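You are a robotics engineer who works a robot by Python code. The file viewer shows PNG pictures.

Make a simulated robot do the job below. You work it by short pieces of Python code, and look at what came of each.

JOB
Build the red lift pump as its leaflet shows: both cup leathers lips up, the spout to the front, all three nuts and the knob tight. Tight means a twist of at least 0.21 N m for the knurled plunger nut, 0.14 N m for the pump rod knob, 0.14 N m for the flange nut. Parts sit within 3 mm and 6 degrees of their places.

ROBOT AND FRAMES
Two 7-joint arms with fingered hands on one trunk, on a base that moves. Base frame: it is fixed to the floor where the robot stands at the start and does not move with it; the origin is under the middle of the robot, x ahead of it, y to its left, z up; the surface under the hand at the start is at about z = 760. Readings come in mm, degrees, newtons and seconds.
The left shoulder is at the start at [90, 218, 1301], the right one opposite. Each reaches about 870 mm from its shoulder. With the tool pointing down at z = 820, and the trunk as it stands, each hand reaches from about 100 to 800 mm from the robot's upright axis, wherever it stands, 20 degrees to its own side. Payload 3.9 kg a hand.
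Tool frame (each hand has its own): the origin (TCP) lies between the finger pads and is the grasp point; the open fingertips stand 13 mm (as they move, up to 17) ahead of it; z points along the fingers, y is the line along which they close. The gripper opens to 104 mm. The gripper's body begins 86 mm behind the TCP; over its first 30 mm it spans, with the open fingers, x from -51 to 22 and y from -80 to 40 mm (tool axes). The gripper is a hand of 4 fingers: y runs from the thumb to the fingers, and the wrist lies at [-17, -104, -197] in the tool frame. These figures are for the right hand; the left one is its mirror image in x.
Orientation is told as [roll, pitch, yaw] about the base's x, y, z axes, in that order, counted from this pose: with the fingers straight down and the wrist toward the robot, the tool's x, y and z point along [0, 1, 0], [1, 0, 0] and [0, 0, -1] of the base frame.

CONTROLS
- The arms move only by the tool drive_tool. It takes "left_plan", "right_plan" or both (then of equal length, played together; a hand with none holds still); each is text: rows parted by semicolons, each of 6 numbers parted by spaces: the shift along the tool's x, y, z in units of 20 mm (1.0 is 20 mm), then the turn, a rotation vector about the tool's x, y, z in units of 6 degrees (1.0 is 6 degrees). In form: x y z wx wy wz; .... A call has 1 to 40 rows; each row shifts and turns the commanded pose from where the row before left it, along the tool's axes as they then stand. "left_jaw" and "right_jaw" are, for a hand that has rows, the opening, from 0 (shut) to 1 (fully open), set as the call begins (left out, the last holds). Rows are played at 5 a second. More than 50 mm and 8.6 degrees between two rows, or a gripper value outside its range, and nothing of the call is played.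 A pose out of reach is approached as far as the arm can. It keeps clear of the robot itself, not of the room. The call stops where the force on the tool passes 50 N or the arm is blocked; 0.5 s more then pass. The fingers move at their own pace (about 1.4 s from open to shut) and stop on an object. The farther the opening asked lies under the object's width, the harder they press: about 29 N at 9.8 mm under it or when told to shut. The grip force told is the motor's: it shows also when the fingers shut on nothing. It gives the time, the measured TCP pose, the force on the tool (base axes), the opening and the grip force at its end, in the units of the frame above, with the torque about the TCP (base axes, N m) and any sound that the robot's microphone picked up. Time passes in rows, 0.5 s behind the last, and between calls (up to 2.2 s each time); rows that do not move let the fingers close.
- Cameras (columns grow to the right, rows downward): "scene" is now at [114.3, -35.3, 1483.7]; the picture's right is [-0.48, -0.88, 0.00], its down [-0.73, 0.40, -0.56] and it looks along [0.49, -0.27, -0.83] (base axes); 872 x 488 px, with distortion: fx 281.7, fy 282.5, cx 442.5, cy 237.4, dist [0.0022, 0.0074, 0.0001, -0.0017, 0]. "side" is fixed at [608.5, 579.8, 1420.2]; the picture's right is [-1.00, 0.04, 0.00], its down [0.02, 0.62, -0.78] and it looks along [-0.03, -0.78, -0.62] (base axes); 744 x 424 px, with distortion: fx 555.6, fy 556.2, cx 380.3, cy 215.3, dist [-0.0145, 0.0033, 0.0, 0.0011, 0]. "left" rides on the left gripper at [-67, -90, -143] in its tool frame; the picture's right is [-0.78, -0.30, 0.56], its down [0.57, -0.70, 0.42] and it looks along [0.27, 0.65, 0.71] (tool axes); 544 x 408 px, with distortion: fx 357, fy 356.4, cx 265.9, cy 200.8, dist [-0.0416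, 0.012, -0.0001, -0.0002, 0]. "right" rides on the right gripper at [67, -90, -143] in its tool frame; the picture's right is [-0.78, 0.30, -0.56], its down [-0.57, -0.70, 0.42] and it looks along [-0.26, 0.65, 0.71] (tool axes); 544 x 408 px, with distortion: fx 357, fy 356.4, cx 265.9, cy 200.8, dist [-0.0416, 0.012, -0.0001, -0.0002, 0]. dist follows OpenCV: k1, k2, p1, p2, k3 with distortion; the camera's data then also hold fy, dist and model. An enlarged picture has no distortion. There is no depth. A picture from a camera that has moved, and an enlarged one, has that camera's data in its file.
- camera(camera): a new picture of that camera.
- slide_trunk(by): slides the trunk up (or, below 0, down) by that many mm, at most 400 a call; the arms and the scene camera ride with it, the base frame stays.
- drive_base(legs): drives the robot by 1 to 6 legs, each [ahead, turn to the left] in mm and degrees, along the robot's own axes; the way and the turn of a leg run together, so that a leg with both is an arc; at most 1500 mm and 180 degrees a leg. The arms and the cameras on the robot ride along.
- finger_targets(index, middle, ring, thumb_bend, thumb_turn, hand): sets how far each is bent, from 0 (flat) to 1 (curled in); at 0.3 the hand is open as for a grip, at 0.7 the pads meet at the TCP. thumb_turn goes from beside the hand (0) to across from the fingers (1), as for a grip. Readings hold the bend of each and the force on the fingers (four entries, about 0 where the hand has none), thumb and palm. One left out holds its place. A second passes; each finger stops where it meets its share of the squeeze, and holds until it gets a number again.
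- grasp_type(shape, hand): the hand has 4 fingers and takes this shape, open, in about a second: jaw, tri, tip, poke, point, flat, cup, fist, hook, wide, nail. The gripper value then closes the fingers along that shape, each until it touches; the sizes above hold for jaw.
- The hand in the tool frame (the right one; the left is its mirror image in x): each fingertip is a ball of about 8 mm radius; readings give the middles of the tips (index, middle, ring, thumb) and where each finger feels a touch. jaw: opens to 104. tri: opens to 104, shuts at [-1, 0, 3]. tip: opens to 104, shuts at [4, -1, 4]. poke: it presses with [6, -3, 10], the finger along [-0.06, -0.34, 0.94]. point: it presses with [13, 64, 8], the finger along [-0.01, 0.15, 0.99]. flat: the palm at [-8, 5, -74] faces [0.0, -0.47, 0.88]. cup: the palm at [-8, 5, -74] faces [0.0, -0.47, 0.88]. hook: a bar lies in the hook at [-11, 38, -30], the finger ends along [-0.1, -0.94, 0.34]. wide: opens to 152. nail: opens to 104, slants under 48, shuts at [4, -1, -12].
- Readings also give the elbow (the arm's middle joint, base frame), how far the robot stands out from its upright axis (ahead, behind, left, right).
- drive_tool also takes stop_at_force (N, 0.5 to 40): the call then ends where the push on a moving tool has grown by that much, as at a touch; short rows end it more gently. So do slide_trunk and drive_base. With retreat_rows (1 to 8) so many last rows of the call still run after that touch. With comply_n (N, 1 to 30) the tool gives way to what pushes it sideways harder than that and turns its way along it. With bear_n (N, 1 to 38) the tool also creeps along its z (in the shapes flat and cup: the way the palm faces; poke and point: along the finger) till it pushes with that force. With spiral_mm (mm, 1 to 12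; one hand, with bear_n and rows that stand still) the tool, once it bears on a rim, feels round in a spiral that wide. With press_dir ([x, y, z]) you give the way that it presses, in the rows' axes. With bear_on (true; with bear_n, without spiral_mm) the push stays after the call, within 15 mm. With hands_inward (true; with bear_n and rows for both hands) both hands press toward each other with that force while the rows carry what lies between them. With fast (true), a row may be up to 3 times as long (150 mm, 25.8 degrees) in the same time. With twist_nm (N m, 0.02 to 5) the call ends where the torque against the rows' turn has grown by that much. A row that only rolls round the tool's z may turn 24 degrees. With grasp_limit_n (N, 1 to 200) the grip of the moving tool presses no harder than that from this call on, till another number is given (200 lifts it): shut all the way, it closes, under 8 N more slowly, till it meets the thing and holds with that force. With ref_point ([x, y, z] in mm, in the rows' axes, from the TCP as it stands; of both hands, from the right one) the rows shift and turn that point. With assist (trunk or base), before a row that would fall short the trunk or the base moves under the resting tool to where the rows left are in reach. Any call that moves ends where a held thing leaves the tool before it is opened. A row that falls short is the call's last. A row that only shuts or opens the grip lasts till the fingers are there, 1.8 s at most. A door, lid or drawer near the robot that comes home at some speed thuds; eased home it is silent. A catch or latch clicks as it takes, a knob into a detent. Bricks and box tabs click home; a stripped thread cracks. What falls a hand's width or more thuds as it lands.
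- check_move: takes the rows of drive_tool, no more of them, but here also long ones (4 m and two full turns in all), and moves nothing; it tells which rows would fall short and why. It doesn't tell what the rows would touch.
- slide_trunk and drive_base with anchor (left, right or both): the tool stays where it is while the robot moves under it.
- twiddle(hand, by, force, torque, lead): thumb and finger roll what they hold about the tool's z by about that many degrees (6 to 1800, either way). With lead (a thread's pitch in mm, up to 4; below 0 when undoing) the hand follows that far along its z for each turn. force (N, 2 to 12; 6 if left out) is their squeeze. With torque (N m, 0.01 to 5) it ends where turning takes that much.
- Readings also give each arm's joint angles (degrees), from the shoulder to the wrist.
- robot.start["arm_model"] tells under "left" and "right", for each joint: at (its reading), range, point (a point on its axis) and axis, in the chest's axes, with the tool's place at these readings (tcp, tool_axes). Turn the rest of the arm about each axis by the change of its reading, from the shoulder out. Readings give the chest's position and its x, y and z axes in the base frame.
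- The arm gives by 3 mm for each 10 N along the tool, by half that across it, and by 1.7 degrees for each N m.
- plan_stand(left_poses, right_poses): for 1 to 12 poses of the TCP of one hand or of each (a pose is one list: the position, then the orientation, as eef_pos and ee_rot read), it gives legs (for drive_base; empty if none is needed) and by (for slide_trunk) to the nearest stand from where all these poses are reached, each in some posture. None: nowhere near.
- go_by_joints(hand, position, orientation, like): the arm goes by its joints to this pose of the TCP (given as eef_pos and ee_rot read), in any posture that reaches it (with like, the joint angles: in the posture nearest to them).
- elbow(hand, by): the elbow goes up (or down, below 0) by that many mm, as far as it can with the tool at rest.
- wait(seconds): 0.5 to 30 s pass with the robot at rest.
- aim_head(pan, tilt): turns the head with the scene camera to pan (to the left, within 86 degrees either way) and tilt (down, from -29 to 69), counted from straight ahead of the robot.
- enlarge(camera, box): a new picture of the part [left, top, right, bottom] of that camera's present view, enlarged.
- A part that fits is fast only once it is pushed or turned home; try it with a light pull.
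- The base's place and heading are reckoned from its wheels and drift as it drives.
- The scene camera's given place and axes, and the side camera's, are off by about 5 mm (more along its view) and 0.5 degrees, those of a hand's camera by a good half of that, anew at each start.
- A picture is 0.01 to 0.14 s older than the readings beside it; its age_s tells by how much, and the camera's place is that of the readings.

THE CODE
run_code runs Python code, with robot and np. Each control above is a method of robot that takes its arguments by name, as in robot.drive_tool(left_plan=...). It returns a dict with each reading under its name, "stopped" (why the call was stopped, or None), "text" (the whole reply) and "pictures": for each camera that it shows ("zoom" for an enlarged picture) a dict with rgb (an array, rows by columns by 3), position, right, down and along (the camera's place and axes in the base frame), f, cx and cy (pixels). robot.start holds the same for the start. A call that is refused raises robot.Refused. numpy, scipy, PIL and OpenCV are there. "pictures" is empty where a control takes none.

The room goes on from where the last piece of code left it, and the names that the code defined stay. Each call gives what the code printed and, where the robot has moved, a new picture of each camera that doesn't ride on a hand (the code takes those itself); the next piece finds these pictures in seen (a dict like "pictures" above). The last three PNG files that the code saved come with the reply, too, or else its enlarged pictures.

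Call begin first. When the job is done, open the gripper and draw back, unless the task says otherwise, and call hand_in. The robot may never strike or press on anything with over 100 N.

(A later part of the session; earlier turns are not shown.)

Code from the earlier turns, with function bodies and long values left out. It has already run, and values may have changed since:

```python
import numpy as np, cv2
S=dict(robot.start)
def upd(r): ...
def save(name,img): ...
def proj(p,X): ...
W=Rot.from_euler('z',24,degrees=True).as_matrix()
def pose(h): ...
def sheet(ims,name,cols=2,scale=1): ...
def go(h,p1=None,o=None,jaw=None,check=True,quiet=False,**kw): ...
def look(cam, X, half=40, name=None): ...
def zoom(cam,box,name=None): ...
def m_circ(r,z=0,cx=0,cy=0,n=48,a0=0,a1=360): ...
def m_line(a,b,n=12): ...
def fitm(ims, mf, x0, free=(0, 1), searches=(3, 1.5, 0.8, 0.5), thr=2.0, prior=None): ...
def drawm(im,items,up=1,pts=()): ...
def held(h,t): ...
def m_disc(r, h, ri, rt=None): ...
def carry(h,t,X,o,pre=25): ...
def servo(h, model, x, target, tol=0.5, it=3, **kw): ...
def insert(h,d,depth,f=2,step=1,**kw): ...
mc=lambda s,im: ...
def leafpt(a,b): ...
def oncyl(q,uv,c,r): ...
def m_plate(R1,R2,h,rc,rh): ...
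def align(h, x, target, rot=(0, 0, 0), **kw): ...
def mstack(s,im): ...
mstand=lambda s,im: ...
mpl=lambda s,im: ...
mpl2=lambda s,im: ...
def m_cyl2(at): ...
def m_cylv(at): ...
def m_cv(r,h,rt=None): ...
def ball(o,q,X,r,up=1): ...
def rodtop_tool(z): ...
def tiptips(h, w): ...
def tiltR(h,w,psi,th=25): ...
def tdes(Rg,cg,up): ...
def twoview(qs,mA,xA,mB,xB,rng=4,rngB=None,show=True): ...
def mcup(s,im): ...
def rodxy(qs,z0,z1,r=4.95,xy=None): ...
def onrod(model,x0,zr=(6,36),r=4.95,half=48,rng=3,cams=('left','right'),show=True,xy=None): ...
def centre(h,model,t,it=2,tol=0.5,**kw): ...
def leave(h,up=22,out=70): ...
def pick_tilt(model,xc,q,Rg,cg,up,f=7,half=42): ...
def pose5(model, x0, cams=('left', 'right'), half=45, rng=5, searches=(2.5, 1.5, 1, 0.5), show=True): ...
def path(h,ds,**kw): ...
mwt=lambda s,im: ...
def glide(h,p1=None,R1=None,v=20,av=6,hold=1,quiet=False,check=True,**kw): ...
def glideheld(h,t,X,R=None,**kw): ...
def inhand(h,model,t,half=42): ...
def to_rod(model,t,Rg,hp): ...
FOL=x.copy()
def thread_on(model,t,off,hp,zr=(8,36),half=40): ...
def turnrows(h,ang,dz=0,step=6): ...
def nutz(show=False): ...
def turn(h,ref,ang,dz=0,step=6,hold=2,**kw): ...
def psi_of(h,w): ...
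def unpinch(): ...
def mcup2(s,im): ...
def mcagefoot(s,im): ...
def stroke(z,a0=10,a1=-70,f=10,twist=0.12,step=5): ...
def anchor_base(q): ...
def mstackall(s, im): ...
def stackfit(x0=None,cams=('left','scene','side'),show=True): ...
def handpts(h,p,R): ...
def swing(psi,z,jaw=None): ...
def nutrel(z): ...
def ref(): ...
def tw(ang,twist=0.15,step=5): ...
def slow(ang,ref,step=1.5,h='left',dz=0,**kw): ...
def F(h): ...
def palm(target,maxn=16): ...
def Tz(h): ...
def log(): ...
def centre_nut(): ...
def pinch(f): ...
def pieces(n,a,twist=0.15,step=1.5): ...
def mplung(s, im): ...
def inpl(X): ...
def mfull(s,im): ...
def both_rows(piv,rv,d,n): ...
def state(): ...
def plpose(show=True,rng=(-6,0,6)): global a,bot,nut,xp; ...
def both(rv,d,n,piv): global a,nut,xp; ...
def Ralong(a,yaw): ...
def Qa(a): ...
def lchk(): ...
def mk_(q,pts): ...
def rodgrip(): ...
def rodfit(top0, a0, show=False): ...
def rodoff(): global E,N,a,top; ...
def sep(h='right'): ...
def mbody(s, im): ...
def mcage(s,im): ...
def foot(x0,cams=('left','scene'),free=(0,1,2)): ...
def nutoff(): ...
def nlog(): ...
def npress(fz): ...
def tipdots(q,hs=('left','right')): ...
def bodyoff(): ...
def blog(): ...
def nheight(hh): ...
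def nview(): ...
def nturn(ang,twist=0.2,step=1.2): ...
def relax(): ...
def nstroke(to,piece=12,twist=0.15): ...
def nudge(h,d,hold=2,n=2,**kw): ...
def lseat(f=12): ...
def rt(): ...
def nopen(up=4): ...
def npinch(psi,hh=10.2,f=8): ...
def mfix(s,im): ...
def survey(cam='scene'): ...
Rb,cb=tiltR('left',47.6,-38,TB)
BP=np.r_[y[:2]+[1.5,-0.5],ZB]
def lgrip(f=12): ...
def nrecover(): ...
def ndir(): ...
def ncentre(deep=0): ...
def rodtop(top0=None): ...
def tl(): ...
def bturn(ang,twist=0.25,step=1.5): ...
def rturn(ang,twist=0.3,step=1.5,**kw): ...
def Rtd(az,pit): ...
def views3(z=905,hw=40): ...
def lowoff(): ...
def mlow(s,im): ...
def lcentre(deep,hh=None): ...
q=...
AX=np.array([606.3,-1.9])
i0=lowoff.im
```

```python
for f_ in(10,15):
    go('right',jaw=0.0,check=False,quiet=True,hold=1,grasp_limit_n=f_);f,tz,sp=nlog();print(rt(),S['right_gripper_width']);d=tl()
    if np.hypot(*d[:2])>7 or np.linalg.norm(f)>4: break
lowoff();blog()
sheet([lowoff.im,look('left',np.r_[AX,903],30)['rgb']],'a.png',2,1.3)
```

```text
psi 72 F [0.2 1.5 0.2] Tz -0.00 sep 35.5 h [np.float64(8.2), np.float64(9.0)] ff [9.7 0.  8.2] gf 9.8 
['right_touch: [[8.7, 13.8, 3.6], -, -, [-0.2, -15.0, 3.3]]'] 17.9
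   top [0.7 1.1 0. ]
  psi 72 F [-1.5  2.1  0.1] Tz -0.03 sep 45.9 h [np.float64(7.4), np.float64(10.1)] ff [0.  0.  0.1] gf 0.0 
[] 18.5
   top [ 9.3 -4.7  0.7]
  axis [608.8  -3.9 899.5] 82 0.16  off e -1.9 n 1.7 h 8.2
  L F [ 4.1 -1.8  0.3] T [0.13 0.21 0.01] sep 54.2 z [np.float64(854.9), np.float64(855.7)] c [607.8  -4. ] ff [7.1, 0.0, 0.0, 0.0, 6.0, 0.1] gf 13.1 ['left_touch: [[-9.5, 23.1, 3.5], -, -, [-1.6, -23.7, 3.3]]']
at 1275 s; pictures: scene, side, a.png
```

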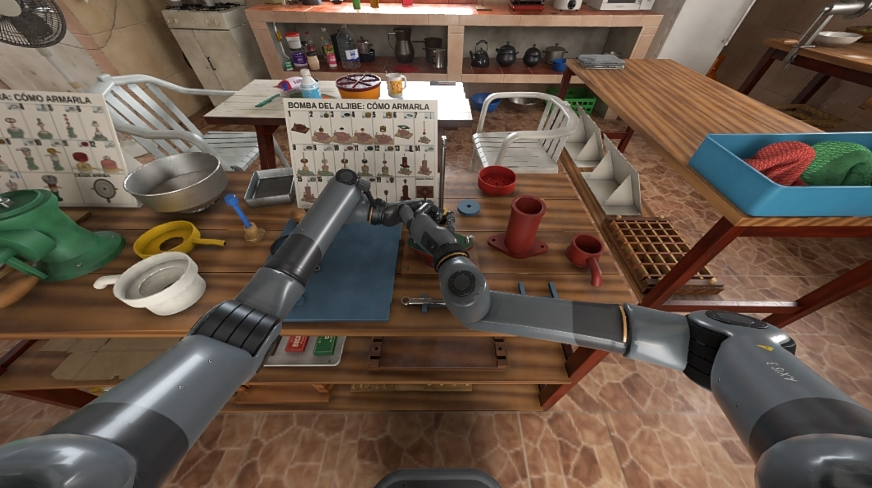

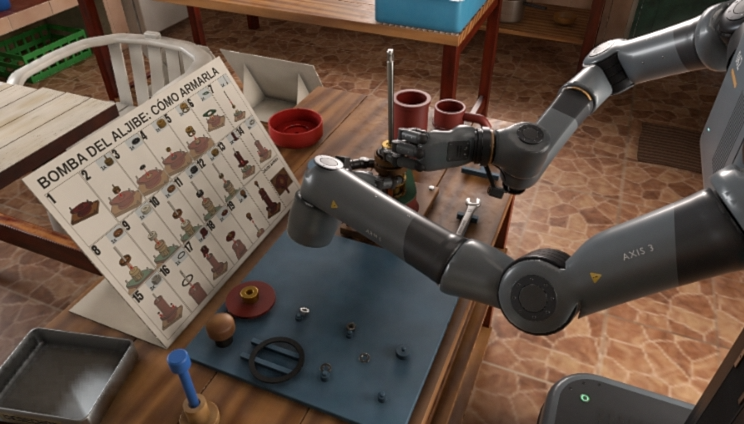

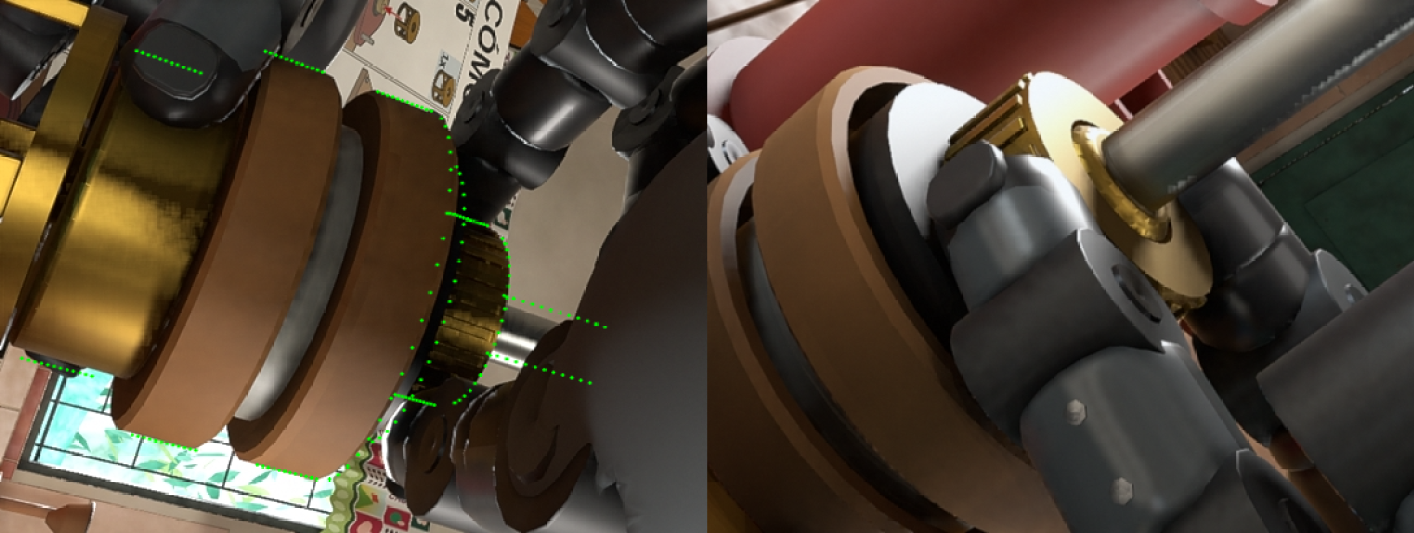

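```python
print(S['text'])
upd(robot.wait(seconds=0.5));print(S['text']);tl()
sheet([tipdots(look('right',np.r_[AX,903],30)),tipdots(look('left',np.r_[AX,903],30)),tipdots(look('scene',np.r_[AX,903],30)),tipdots(look('side',np.r_[AX,903],30))],'a.png',2,1.1)
```

```text
clock: 1274.6
left_eef_pos: [558.2, -248.8, 850.9]
left_ee_rot: [-76.6, 8.7, -61.0]
left_contact_force: [3.0, -3.3, 0.3]
left_mean force: [0.52, -2.12, 0.1]
left_torque: [0.21, 0.14, 0.01]
left_gripper_width: 36.3
left_finger_force: 13.1
left_shape: tip
left_bend: [0.57, 1.0, 1.0, 0.55, 1.0]
left_finger forces: [7.1, 0.0, 0.0, 0.0, 6.0, 0.1]
left_fingertips: [[-9.2, 25.7, 4.1], [11.1, -2.4, -56.8], [29.8, -4.4, -64.2], [-1.5, -27.9, 3.6]]
left_touch: [[-9.5, 23.1, 3.5], -, -, [-1.6, -23.7, 3.3]]
left_joint angles: [43.6, 18.6, -15.6, 59.3, 100.9, -78.0, 10.0]
left_elbow: [389.0, 127.5, 936.1]
right_eef_pos: [552.0, -247.4, 912.0]
right_ee_rot: [-81.9, -12.6, 47.0]
right_contact_force: [-2.1, 2.3, 0.4]
right_mean force: [-0.55, 2.56, 0.11]
right_torque: [-0.01, 0.04, -0.03]
right_gripper_width: 18.5
right_finger_force: 0.0
right_shape: tip
right_bend: [0.59, 0.95, 0.97, 0.61, 1.0]
right_finger forces: [0.0, 0.0, 0.1, 0.1, 0.1, 0.0]
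right_fingertips: [[9.0, 20.1, 6.0], [-10.6, -4.2, -49.2], [-29.9, -6.6, -56.9], [-3.3, -24.0, 3.0]]
right_joint angles: [43.5, 42.2, -74.9, 106.9, -46.7, -56.5, 30.3]
right_elbow: [101.2, -451.5, 966.6]
right joints allow a turn about the tool's z of: [140.0, -210.0]
trunk travel left (down, up): [-566.0, 374.0]
robot x, y, heading: [0.1, 2.2, -24.0]
stands out: [699.0, 242.0, 349.0, 432.0]
chest position: [0.5, 0.7, 1114.1]
chest axes: [[0.9139, -0.4059, -0.0006], [0.4059, 0.9139, 0.0], [0.0005, -0.0002, 1.0]]
head pan, tilt: [-0.1, 46.1]
stops so far: 3, the hardest at 91 N
clock: 1275.1
left_eef_pos: [558.8, -247.5, 850.4]
left_ee_rot: [-76.6, 8.7, -61.0]
left_contact_force: [3.2, -3.3, -0.8]
left_mean force: [2.76, -3.0, -0.22]
left_torque: [0.22, 0.16, 0.02]
left_gripper_width: 35.0
left_finger_force: 13.1
left_shape: tip
left_bend: [0.57, 1.0, 1.0, 0.55, 1.0]
left_finger forces: [11.8, 0.1, 0.0, 0.0, 10.1, 0.0]
left_fingertips: [[-9.0, 24.5, 4.2], [11.1, -2.4, -56.8], [29.8, -4.4, -64.2], [-0.2, -27.3, 2.2]]
left_touch: [[-8.6, 22.8, 4.9], -, -, [-0.5, -24.3, 3.0]]
left_joint angles: [43.6, 18.6, -15.6, 59.2, 100.8, -77.9, 10.0]
left_elbow: [394.3, 129.8, 937.1]
right_eef_pos: [550.3, -245.9, 913.7]
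right_ee_rot: [-81.9, -12.6, 47.3]
right_contact_force: [-2.3, 4.1, 0.9]
right_mean force: [-3.29, 3.35, 0.52]
right_torque: [0.0, -0.01, 0.0]
right_gripper_width: 19.8
right_finger_force: 0.1
right_shape: tip
right_bend: [0.59, 0.94, 0.96, 0.6, 1.0]
right_finger forces: [0.0, 0.0, 0.1, 0.0, 0.0, 0.0]
right_fingertips: [[8.0, 20.2, 5.4], [-10.7, -3.8, -47.0], [-30.5, -6.5, -54.1], [-1.1, -23.2, 2.6]]
right_joint angles: [43.5, 42.2, -75.0, 107.0, -46.6, -56.5, 30.2]
right_elbow: [101.2, -451.5, 966.6]
trunk travel left (down, up): [-566.0, 374.0]
robot x, y, heading: [0.1, 2.2, -24.0]
stands out: [700.0, 242.0, 349.0, 432.0]
chest position: [0.5, 0.7, 1114.1]
chest axes: [[0.9139, -0.4058, -0.0006], [0.4058, 0.9139, -0.0001], [0.0006, -0.0002, 1.0]]
head pan, tilt: [-0.1, 46.1]
stops so far: 3, the hardest at 91 N
   top [ 9.2 -4.8  0.8]
at 1275 s; pictures: scene, side, a.png
```

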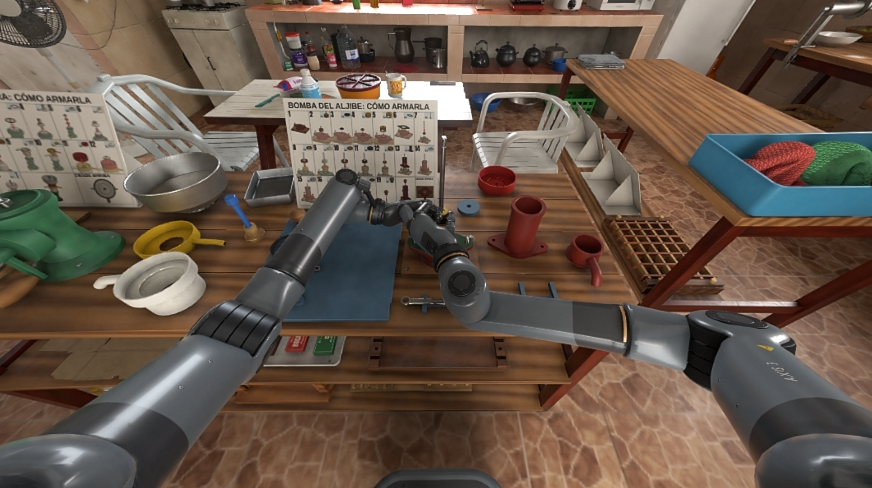

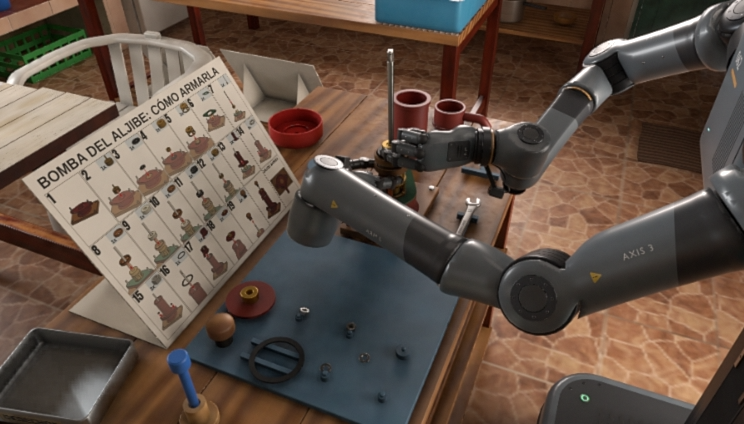

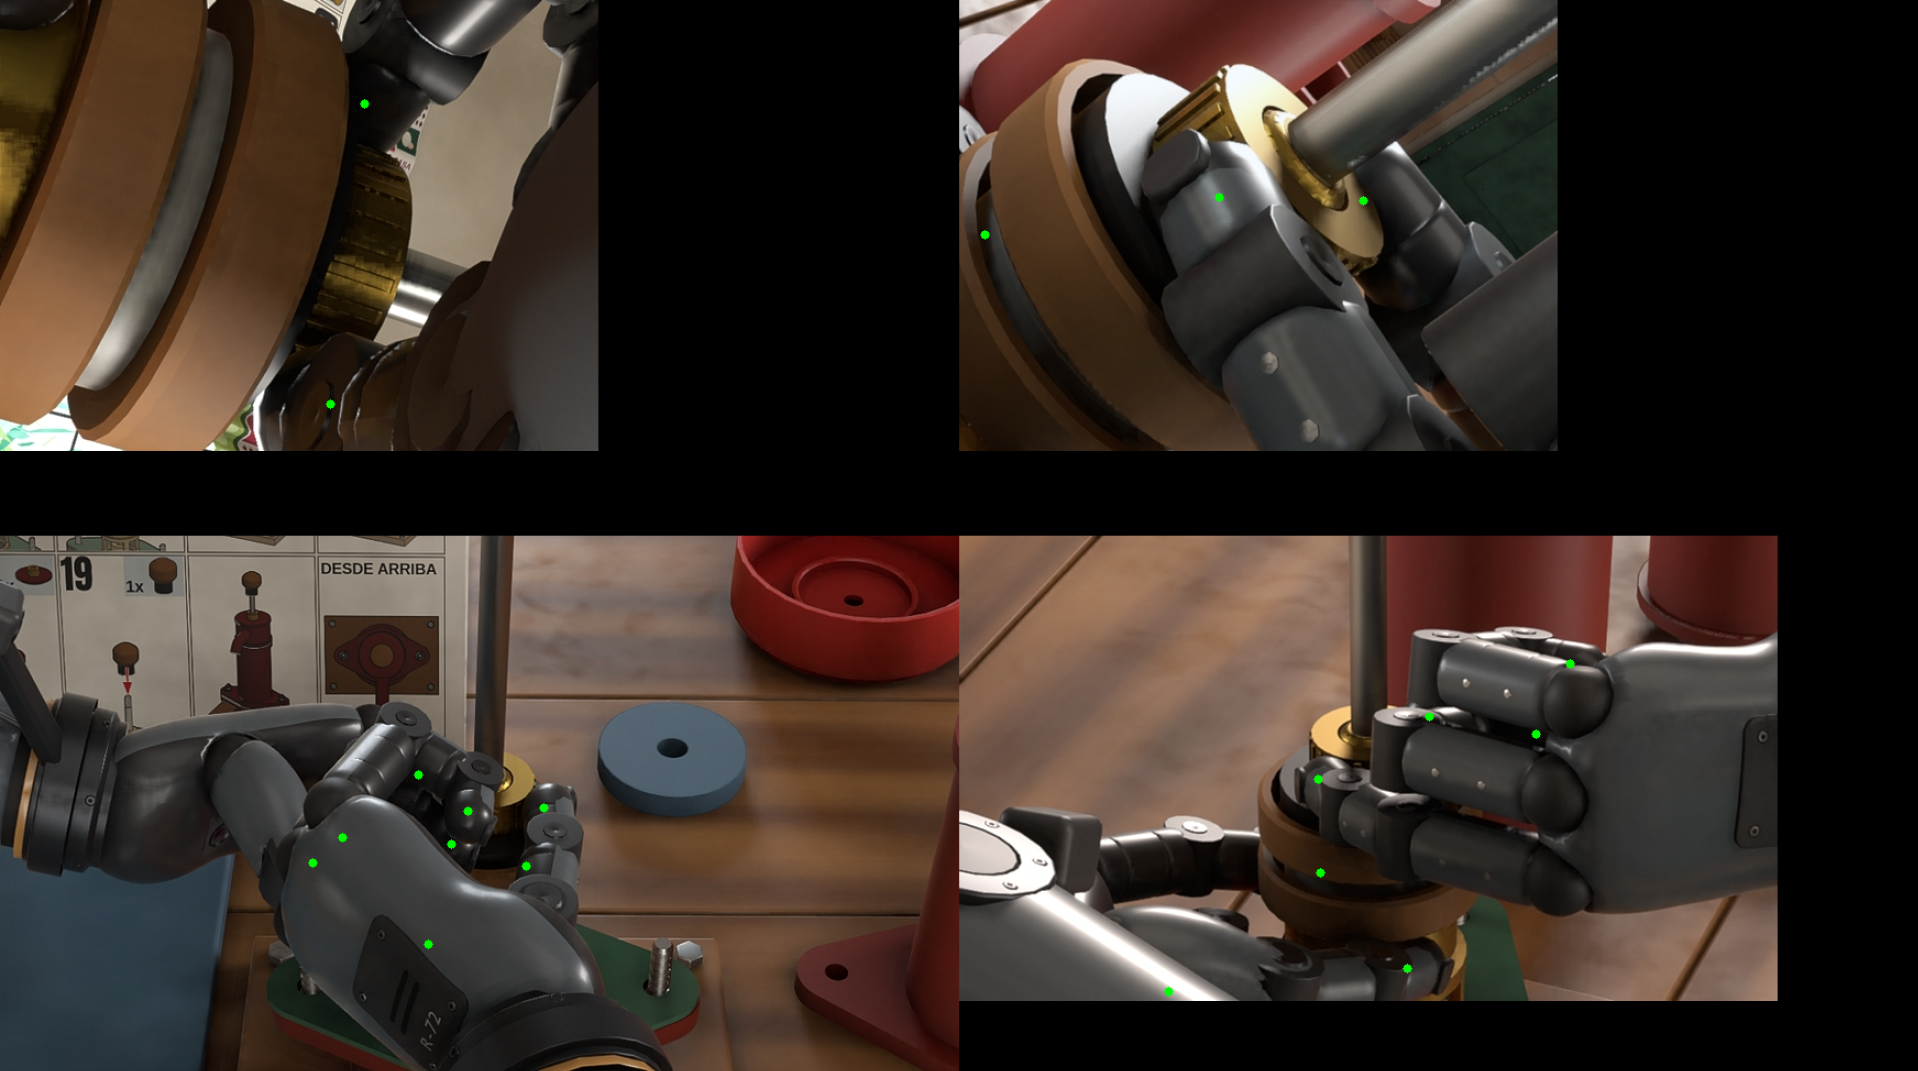

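```python
go('right',jaw=0.36,check=False,quiet=True,hold=2);nlog();blog();d=tl()
if np.hypot(*d[:2])>4:
    go('left',jaw=0.52,check=False,quiet=True,hold=2);tl()
    for k in range(3):
        d,q=bodyoff();dz=854.5-held('left',cb)[2];print(d,dz)
        if np.linalg.norm(d)<0.8 and abs(dz)<0.8: break
        nudge('left',np.r_[d*0.85,dz*0.8],n=3,hold=1)
    go('left',jaw=0.0,check=False,grasp_limit_n=13,hold=3,quiet=True);blog();tl()
lcentre(2.0,9.8);print(F('right'));tl()
def rawR():
    q=zoom('right',[150,90,390,270]);return q['rgb']
def st(): print('   ',S['clock'],'w',S['right_gripper_width'],'bend',S['right_bend'],'tips',np.array(S['right_fingertips'])[[0,3]].tolist(),rt())
save('a.png',rawR())
```

```text
psi 72 F [-1.1  0.9  0.9] Tz 0.03 sep 53.7 h [np.float64(10.6), np.float64(9.2)] ff [0. 0. 0.] gf 0.1 
  L F [ 0.8 -0.3  0. ] T [-0.05 -0.02  0.02] sep 51.9 z [np.float64(855.2), np.float64(853.5)] c [606.3  -2.3] ff [7.2, 0.0, 0.0, 0.1, 6.1, 0.0] gf 11.1 ['left_touch: [[-8.2, 20.9, 4.0], -, -, [-0.6, -24.9, 3.1]]']
   top [-0.6 -0.7  0.1]
  axis [605.7  -3.2 899.6] 90 0.12  off e -2.3 n -0.9 h 8.9
  axis [605.1  -2.4 899.2] 94 0.15  off e 0.8 n -3.4 h 9.7
  axis [604.8  -2.3 898.2] 94 0.15  off e 0.1 n -2.4 h 10.1
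[0.05 0.13 0.2 ]
   top [-0.3  1.5 -0.2]
at 1279 s; pictures: scene, side, a.png
```

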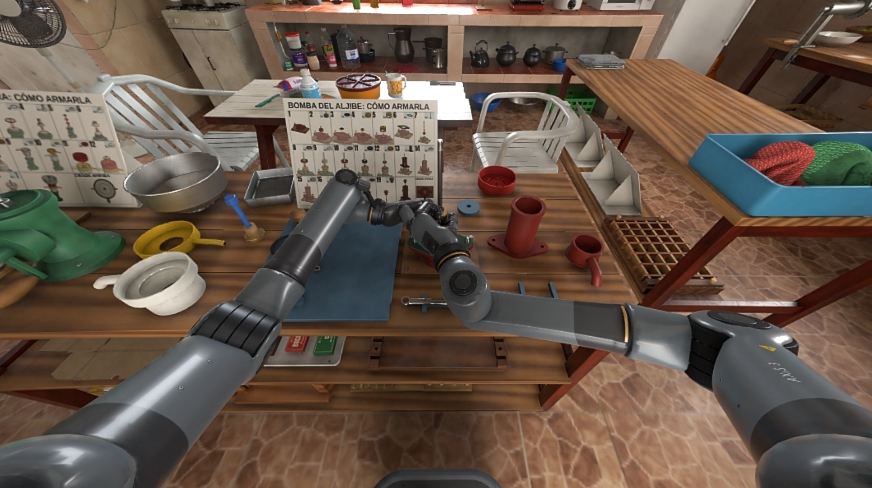

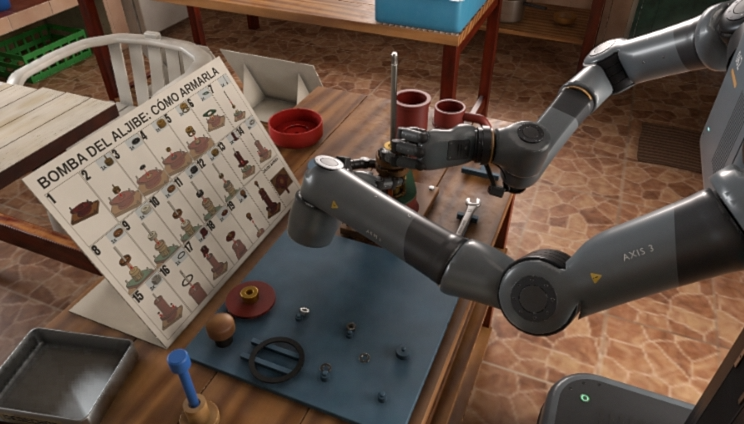

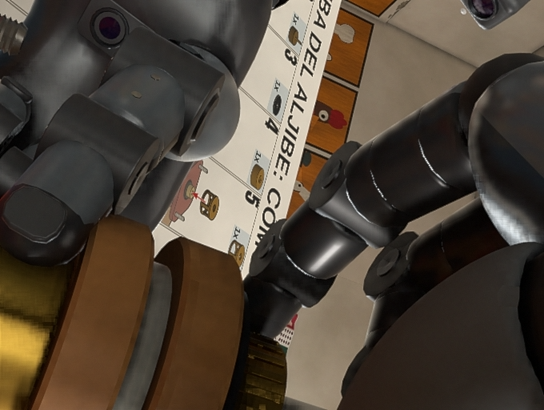

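```python
def rawR():
    q=zoom('right',[190,190,350,310]);return q['rgb']
fr=[rawR()];st()
go('right',jaw=0.0,check=False,quiet=True,hold=1,grasp_limit_n=10);nlog();st();tl();fr.append(rawR())
for k in range(4):
    upd(robot.wait(seconds=0.5));f,tz,sp=nlog();st();d=tl();fr.append(rawR())
    if np.hypot(*d[:2])>14: break
blog()
sheet(fr,'a.png',3,1)
```

```text
1279.3 w 37.8 bend [0.56, 0.93, 0.95, 0.55, 1.0] tips [[9.1, 26.2, 4.7], [0.3, -27.5, 3.1]] []
  psi 72 F [0.3 0.5 0. ] Tz 0.02 sep 37.8 h [np.float64(8.9), np.float64(8.8)] ff [7.  0.  5.4] gf 8.1 
    1281.0 w 22.6 bend [0.63, 0.97, 1.0, 0.6, 1.0] tips [[7.5, 16.7, 4.0], [-0.3, -20.2, 1.2]] ['right_touch: [[7.7, 12.8, 3.4], -, -, [0.7, -15.1, 1.7]]']
   top [-1.6  1.   0.1]
  psi 72 F [ 0.8  1.3 -0.1] Tz -0.01 sep 36.8 h [np.float64(8.6), np.float64(9.6)] ff [7.9 0.1 6.5] gf 9.3 
    1281.5 w 21.1 bend [0.63, 1.0, 1.0, 0.61, 1.0] tips [[7.5, 16.7, 4.0], [-1.3, -19.0, 2.0]] ['right_touch: [[8.1, 15.0, 4.3], -, -, [-0.1, -14.2, 3.4]]']
   top [-0.5  1.2 -0.2]
  psi 72 F [ 0.4  1.5 -0.3] Tz 0.06 sep 35.0 h [np.float64(7.9), np.float64(9.7)] ff [9.3 0.  7.7] gf 10.7 
    1282.0 w 20.5 bend [0.64, 1.0, 1.0, 0.61, 1.0] tips [[8.3, 16.1, 3.7], [-0.9, -17.6, 1.9]] ['right_touch: [[8.2, 14.2, 3.6], -, -, [-0.2, -14.5, 1.9]]']
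   top [-1.  -0.5  0.1]
  psi 72 F [ 0.4  1.5 -0.1] Tz 0.06 sep 35.0 h [np.float64(7.9), np.float64(9.7)] ff [9.4 0.1 7.7] gf 10.2 
    1282.5 w 20.5 bend [0.64, 1.0, 1.0, 0.61, 1.0] tips [[8.3, 16.1, 3.7], [-0.9, -17.6, 1.9]] ['right_touch: [[8.0, 14.6, 4.0], -, -, [0.6, -14.6, 2.2]]']
   top [-1.  -0.7  0.1]
  psi 72 F [ 0.2  1.5 -0. ] Tz 0.06 sep 35.0 h [np.float64(7.9), np.float64(9.7)] ff [9.5 0.1 7.7] gf 9.8 
    1283.1 w 20.5 bend [0.64, 1.0, 1.0, 0.61, 1.0] tips [[8.3, 16.1, 3.7], [-0.9, -17.6, 1.9]] ['right_touch: [[7.8, 14.1, 3.4], -, -, [0.0, -14.7, 2.0]]']
   top [-1.  -0.8  0.1]
  L F [ 0.1 -1.  -0.4] T [-0.01 -0.01  0.02] sep 52.6 z [np.float64(855.7), np.float64(855.9)] c [606.2  -2.2] ff [6.2, 0.0, 0.0, 0.0, 5.0, 0.1] gf 5.9 ['left_touch: [[-9.1, 21.1, 4.1], -, -, [-1.6, -24.8, 4.0]]']
at 1283 s; pictures: scene, side, a.png
```

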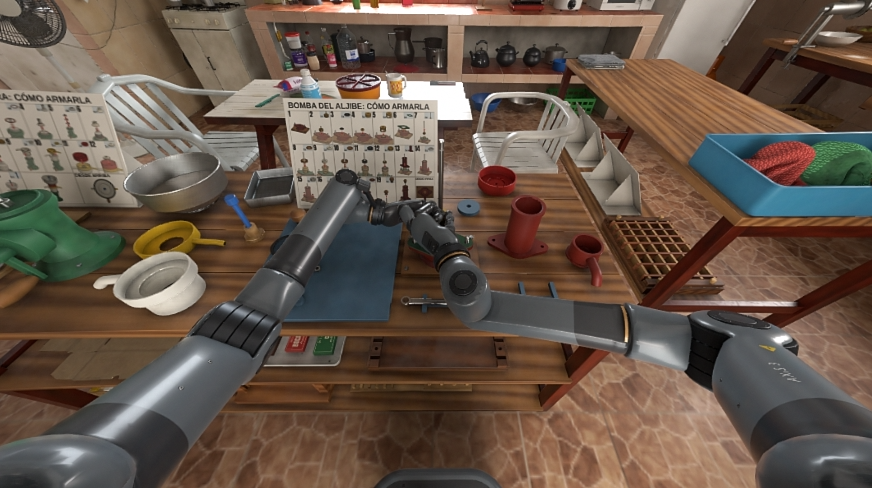

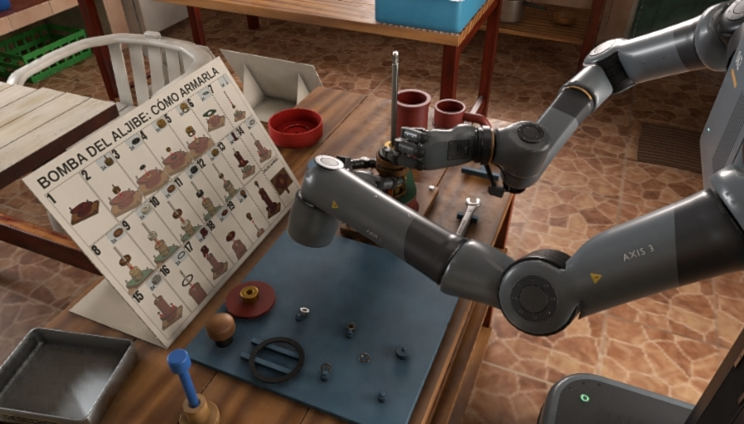

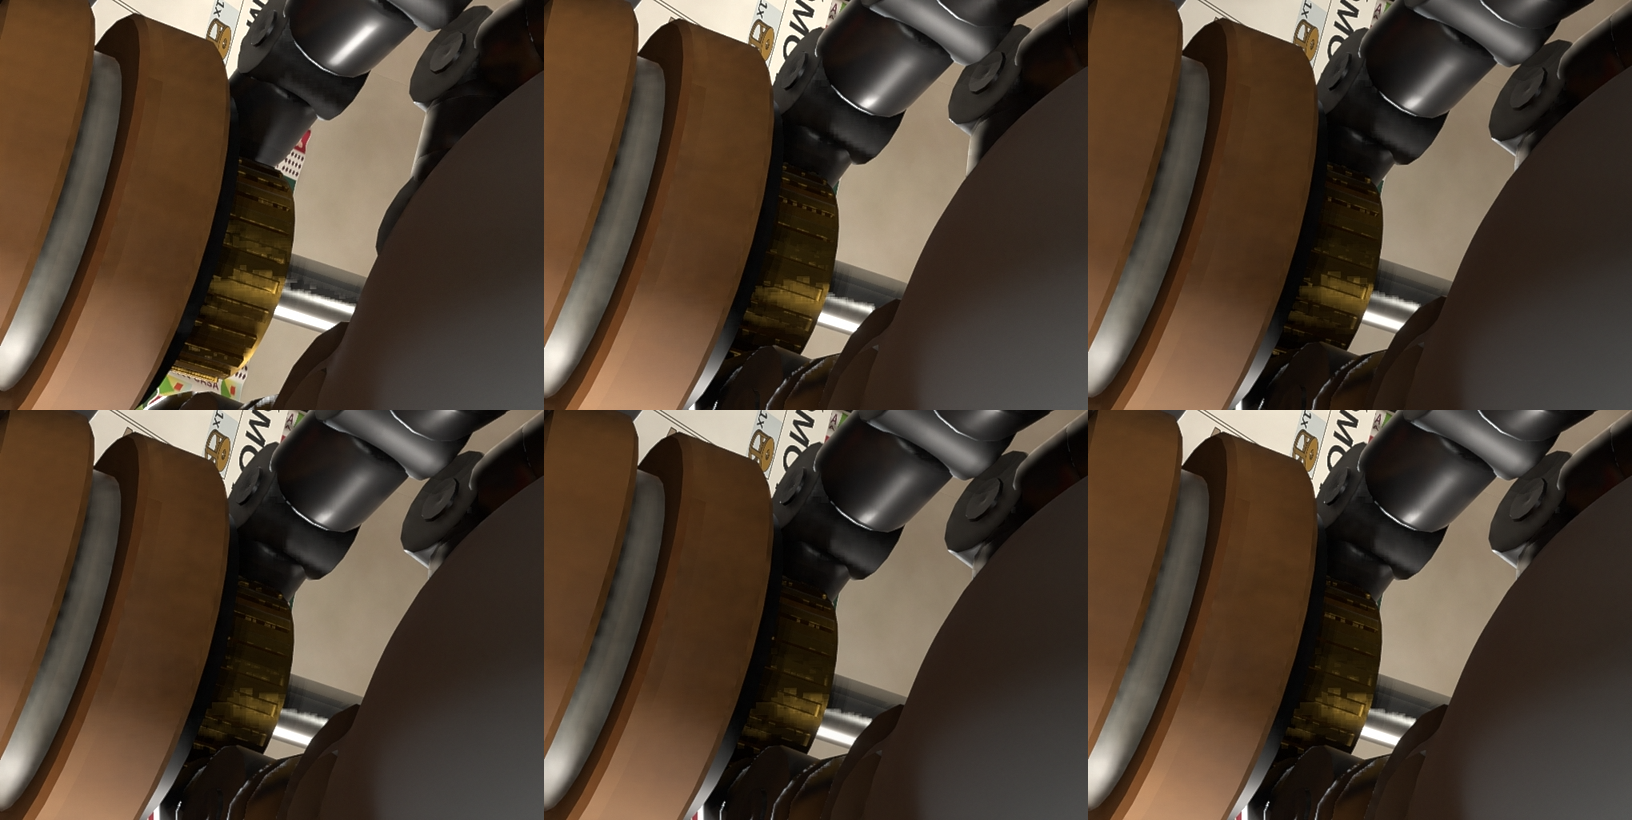

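```python
def tz(h):
    p,R=pose(h);c=p+R@np.array(S[h+'_fingertips'])[[0,3]].mean(0);T=W@np.array(S[h+'_torque']);f=W@np.array(S[h+'_contact_force'])
    return round(T[2]+np.cross((p-c)/1000,f)[2],2)
fr=[rawR()]
for k in range(3):
    f,t_,sp=bturn(5,twist=0.4,step=1.2);print('   tz L',tz('left'),'R',tz('right'));st();d=tl();fr.append(rawR())
    if np.hypot(*d[:2])>7 or abs(t_)>0.3 or S['stopped'] or S['right_finger_force']<5: break
sheet(fr,'a.png',2,1.2)
```

```text
left psi -34.8 
  L F [ 0.6 -1.6  0.1] T [ 0.03  0.03 -0.02] sep 51.7 z [np.float64(855.6), np.float64(854.7)] c [606.   -2.4] ff [12.2, 0.0, 0.0, 0.1, 10.6, 0.0] gf 13.1 ['left_touch: [[-9.4, 22.1, 4.3], -, -, [-0.8, -25.6, 3.3]]']
  psi 72 F [0.1 1.7 0. ] Tz -0.01 sep 33.5 h [np.float64(9.1), np.float64(11.0)] ff [8.9 0.1 7.1] gf 10.1 
   tz L -0.03 R -0.01
    1284.9 w 20.9 bend [0.64, 1.0, 1.0, 0.61, 1.0] tips [[8.2, 14.6, 3.3], [-0.9, -17.6, 1.9]] ['right_touch: [[7.3, 13.6, 4.2], -, -, [-0.9, -14.8, 2.0]]']
   top [-0.1  0.2 -0.1]
  left psi -30.0 
  L F [ 1.6 -1.1  0.5] T [0.01 0.02 0.01] sep 53.0 z [np.float64(855.3), np.float64(855.0)] c [606.4  -3.2] ff [6.6, 0.0, 0.0, 0.1, 5.5, 0.1] gf 6.0 ['left_touch: [[-8.6, 22.0, 5.2], -, -, [0.1, -25.3, 3.0]]']
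  psi 72 F [-0.9  1.9 -0.1] Tz 0.03 sep 34.7 h [np.float64(9.2), np.float64(11.6)] ff [9.4 0.  7.3] gf 10.3 
   tz L -0.0 R 0.03
    1286.9 w 20.4 bend [0.65, 1.0, 1.0, 0.61, 1.0] tips [[8.2, 14.6, 3.3], [-1.6, -18.7, 1.7]] ['right_touch: [[7.8, 13.2, 3.3], -, -, [-1.7, -16.5, 1.9]]']
   top [ 0.6 -2.   0.1]
  left psi -25.3 
  L F [ 1.3 -2.7  0.7] T [ 0.01  0.02 -0.07] sep 53.1 z [np.float64(855.0), np.float64(854.6)] c [606.1  -2.5] ff [9.7, 0.0, 0.0, 0.0, 7.9, 0.0] gf 12.2 ['left_touch: [[-9.8, 22.7, 5.3], -, -, [-1.0, -23.9, 3.6]]']
  psi 72 F [-0.3  2.4  0.1] Tz 0.05 sep 34.7 h [np.float64(9.0), np.float64(12.0)] ff [9.5 0.  7.8] gf 9.5 
   tz L -0.08 R 0.05
    1288.8 w 20.3 bend [0.65, 1.0, 1.0, 0.61, 1.0] tips [[8.2, 14.6, 3.3], [-2.2, -18.5, 1.6]] ['right_touch: [[8.1, 13.2, 3.5], -, -, [-1.1, -16.2, 1.6]]']
   top [-0.2 -1.  -0.1]
at 1289 s; pictures: scene, side, a.png
```

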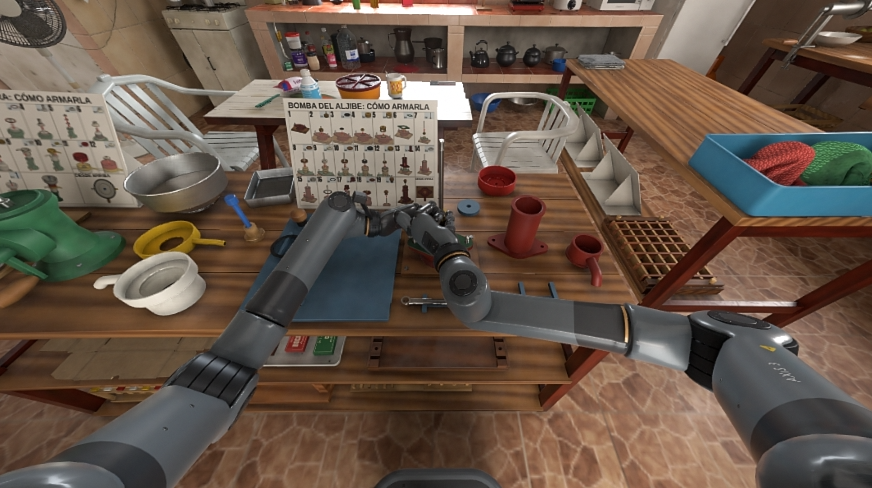

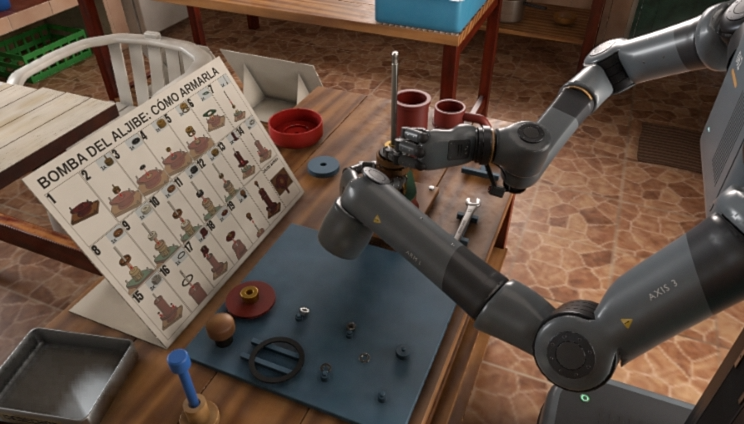

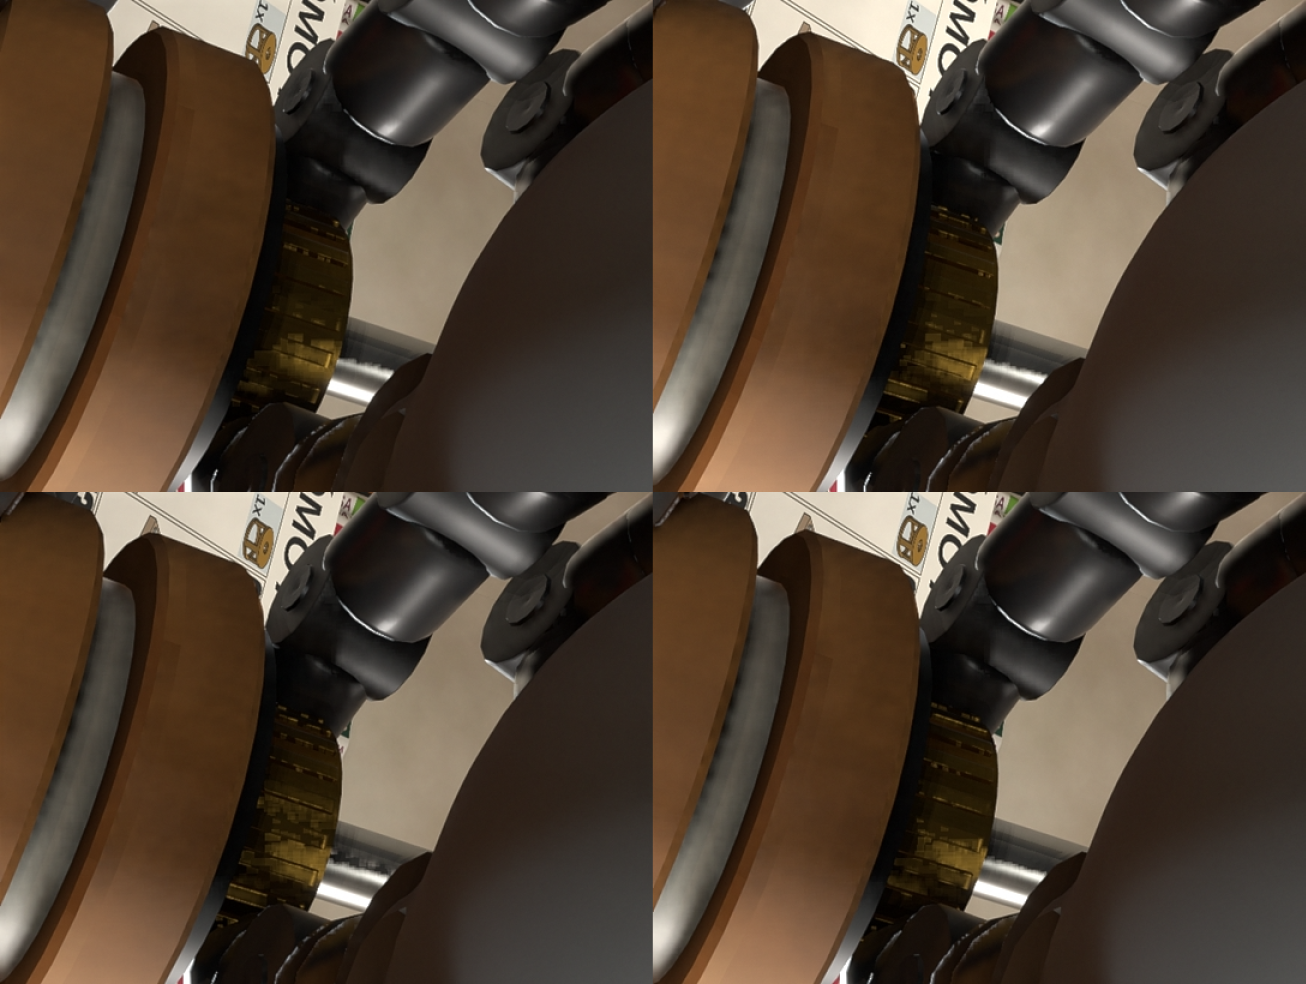

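```python
def strip(q,c,r,z0,z1,half=55,res=0.25,zr=0.15):
    v=q['position']-c;an=np.round(np.degrees(np.arctan2(v[1],v[0]))/15)*15 if strip.an is None else strip.an
    A,Z=np.meshgrid(np.radians(an+np.arange(-half,half,res)),np.arange(z1,z0,-zr))
    X=np.c_[c[0]+r*np.cos(A.ravel()),c[1]+r*np.sin(A.ravel()),c[2]+Z.ravel()]
    uv=proj(q,X).reshape(*A.shape,2).astype(np.float32);return cv2.remap(q['rgb'],uv[...,0],uv[...,1],cv2.INTER_LINEAR)
strip.an=None
def norm8(a):
    g=a.astype(float).mean(2);g=(g-cv2.GaussianBlur(g,(0,0),14));g=g/(cv2.GaussianBlur(abs(g),(0,0),25)+0.6);return np.dstack([np.clip(128+45*g,0,255).astype(np.uint8)]*3)
def strips():
    q=look('right',np.r_[AX,885],42)
    x,n,m=fitm([q],mlow,np.r_[AX,FOL[2]],free=(0,1,2),searches=(4,3,2,1,.5));c=x[:3]
    qn=look('right',np.r_[AX,903],20)
    off=qn['position']-q['position'];qn['position']=q['position']
    qb=look('right',np.r_[AX,858],26);qb['position']=q['position']
    return np.vstack([norm8(strip(qn,c,15.1,3,13)),norm8(strip(q,c,30.3,-16,-5)),norm8(strip(q,c,30.3,-35,-24)),norm8(strip(qb,c,23.8,-53,-38))])
s0=strips()
f,t_,sp=bturn(5,twist=0.4,step=1.2);print('   tz L',tz('left'),'R',tz('right'));st();d=tl()
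s1=strips()
sheet([s0,s1],'a.png',1,2)
```

```text
left psi -20.7 stopped in row 7 (left hand): the torque grew by the amount asked; the commanded pose is now the measured one
  L F [ 4.1 -0.4  0.1] T [ 0.04  0.05 -0.2 ] sep 50.4 z [np.float64(855.6), np.float64(853.3)] c [607.3  -1.7] ff [13.3, 0.0, 3.1, 0.1, 12.7, 0.0] gf 12.5 ['left_touch: [[-9.2, 21.4, 3.9], -, [31.6, -15.0, -48.1], [0.0, -24.9, 2.7]]']
  psi 72 F [0.3 1.7 0.1] Tz 0.03 sep 33.8 h [np.float64(8.7), np.float64(11.1)] ff [9.  0.1 8.1] gf 10.0 stopped in row 7 (left hand): the torque grew by the amount asked; the commanded pose is now the measured one
   tz L -0.21 R 0.03
    1290.9 w 20.2 bend [0.65, 1.0, 1.0, 0.61, 1.0] tips [[7.4, 13.9, 3.2], [-2.2, -18.5, 1.6]] ['right_touch: [[8.2, 12.3, 4.0], -, -, [-1.6, -16.3, 2.3]]']
   top [-0.1 -0.9 -0.1]
at 1291 s; pictures: scene, side, a.png
```

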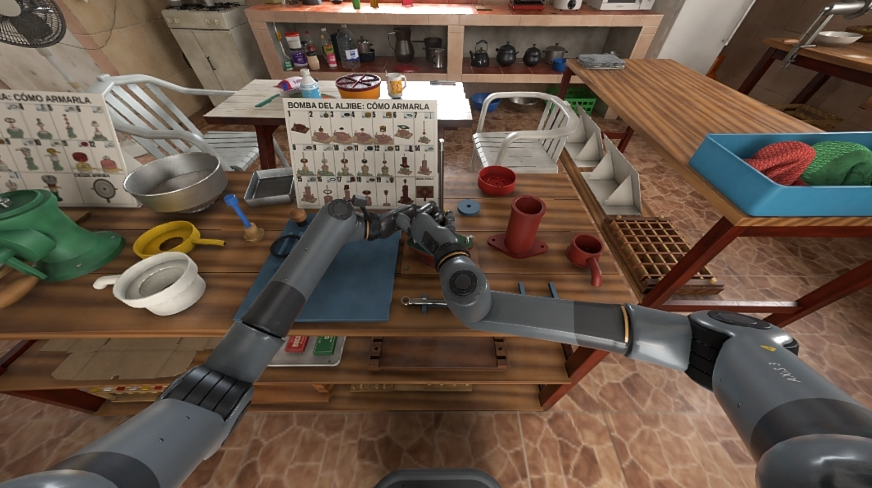

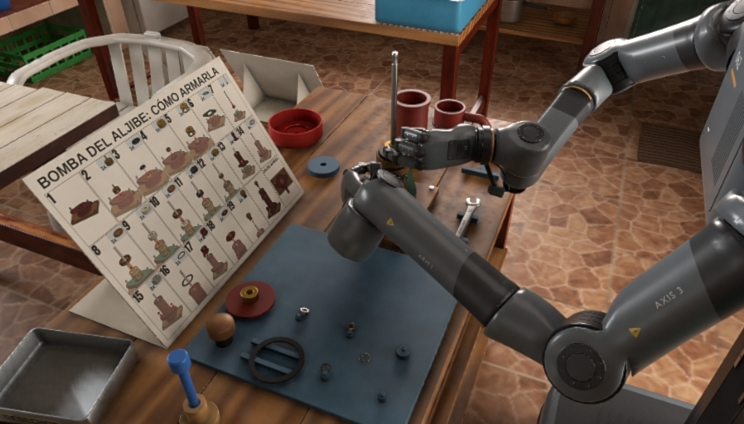

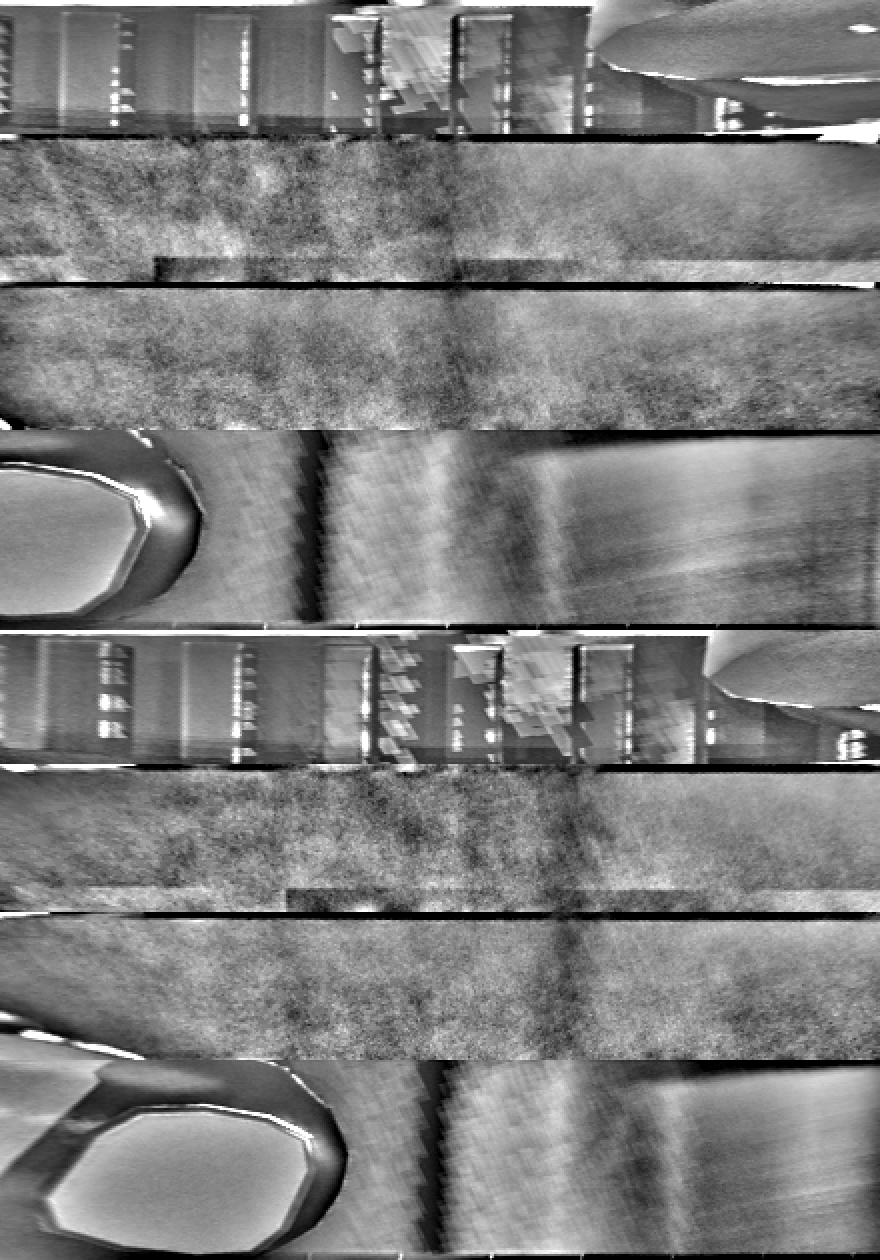

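```python
strip.an=-165
def lcycle(f=13,a0=-41,a1=-24.5):
    go('left',jaw=0.5,check=False,quiet=True,hold=1)
    slow(a0-psi_of('left',47.6),cb,step=3)
    for k in range(3):
        d,q=bodyoff();dz=854.5-held('left',cb)[2]
        if np.linalg.norm(d)<1.2 and abs(dz)<1.0: break
        nudge('left',np.r_[d*0.7,dz*0.7],n=2,hold=1)
    go('left',jaw=0.0,check=False,grasp_limit_n=f,hold=2,quiet=True);blog();nlog();d=tl()
    if np.hypot(*d[:2])>7 or S['right_finger_force']<5: return False
    s0=strips()
    f_,t_,sp=bturn(a1-psi_of('left',47.6),twist=0.45,step=1.2);print('   tz L',tz('left'),'R',tz('right'));st();d=tl()
    lcycle.ims=[s0,strips()]
    return not(np.hypot(*d[:2])>7 or S['right_finger_force']<5 or S['stopped'])
print(lcycle())
sheet(lcycle.ims,'a.png',2,1.5)
```

```text
body [606.4  -4.5 845.5] 70 0.16
  body [606.8  -6.7 845.5] 66 0.15
  body [606.2  -7.1 845.5] 67 0.16
  L F [-0.4 -1.1  0.8] T [0.03 0.06 0.01] sep 58.4 z [np.float64(853.3), np.float64(852.7)] c [604.4  -5.8] ff [12.3, 0.0, 0.0, 0.0, 11.8, 0.0] gf 12.8 ['left_touch: [[-8.2, 22.0, 3.8], -, -, [-0.6, -24.8, 2.0]]']
  psi 72 F [ 0.8  0.4 -0.1] Tz -0.00 sep 33.8 h [np.float64(8.9), np.float64(11.3)] ff [8.8 0.  8. ] gf 9.4 
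   top [-0.4 -1.  -0.1]
  left psi -24.5 
  L F [ 3.3 -2.5  1.2] T [ 0.04  0.06 -0.05] sep 51.9 z [np.float64(854.9), np.float64(853.5)] c [605.3  -7.4] ff [14.5, 0.1, 0.0, 0.0, 10.2, 0.0] gf 13.2 ['left_touch: [[-8.7, 24.1, 4.4], -, -, [0.1, -22.7, 2.1]]']
  psi 72 F [-4.8  2.8  5.6] Tz -0.01 sep 22.1 h [np.float64(12.3), np.float64(18.2)] ff [4.8 0.1 7.6] gf 4.9 
   tz L -0.07 R -0.01
    1302.3 w 11.5 bend [0.7, 0.97, 0.99, 0.65, 1.0] tips [[7.1, 9.0, 2.9], [-3.2, -10.5, 1.2]] ['right_touch: [[7.8, 7.2, 4.1], -, -, [-0.6, -14.2, 4.9]]']
   top [ 5.8 -9.3  0.7]
False
at 1302 s; pictures: scene, side, a.png
```

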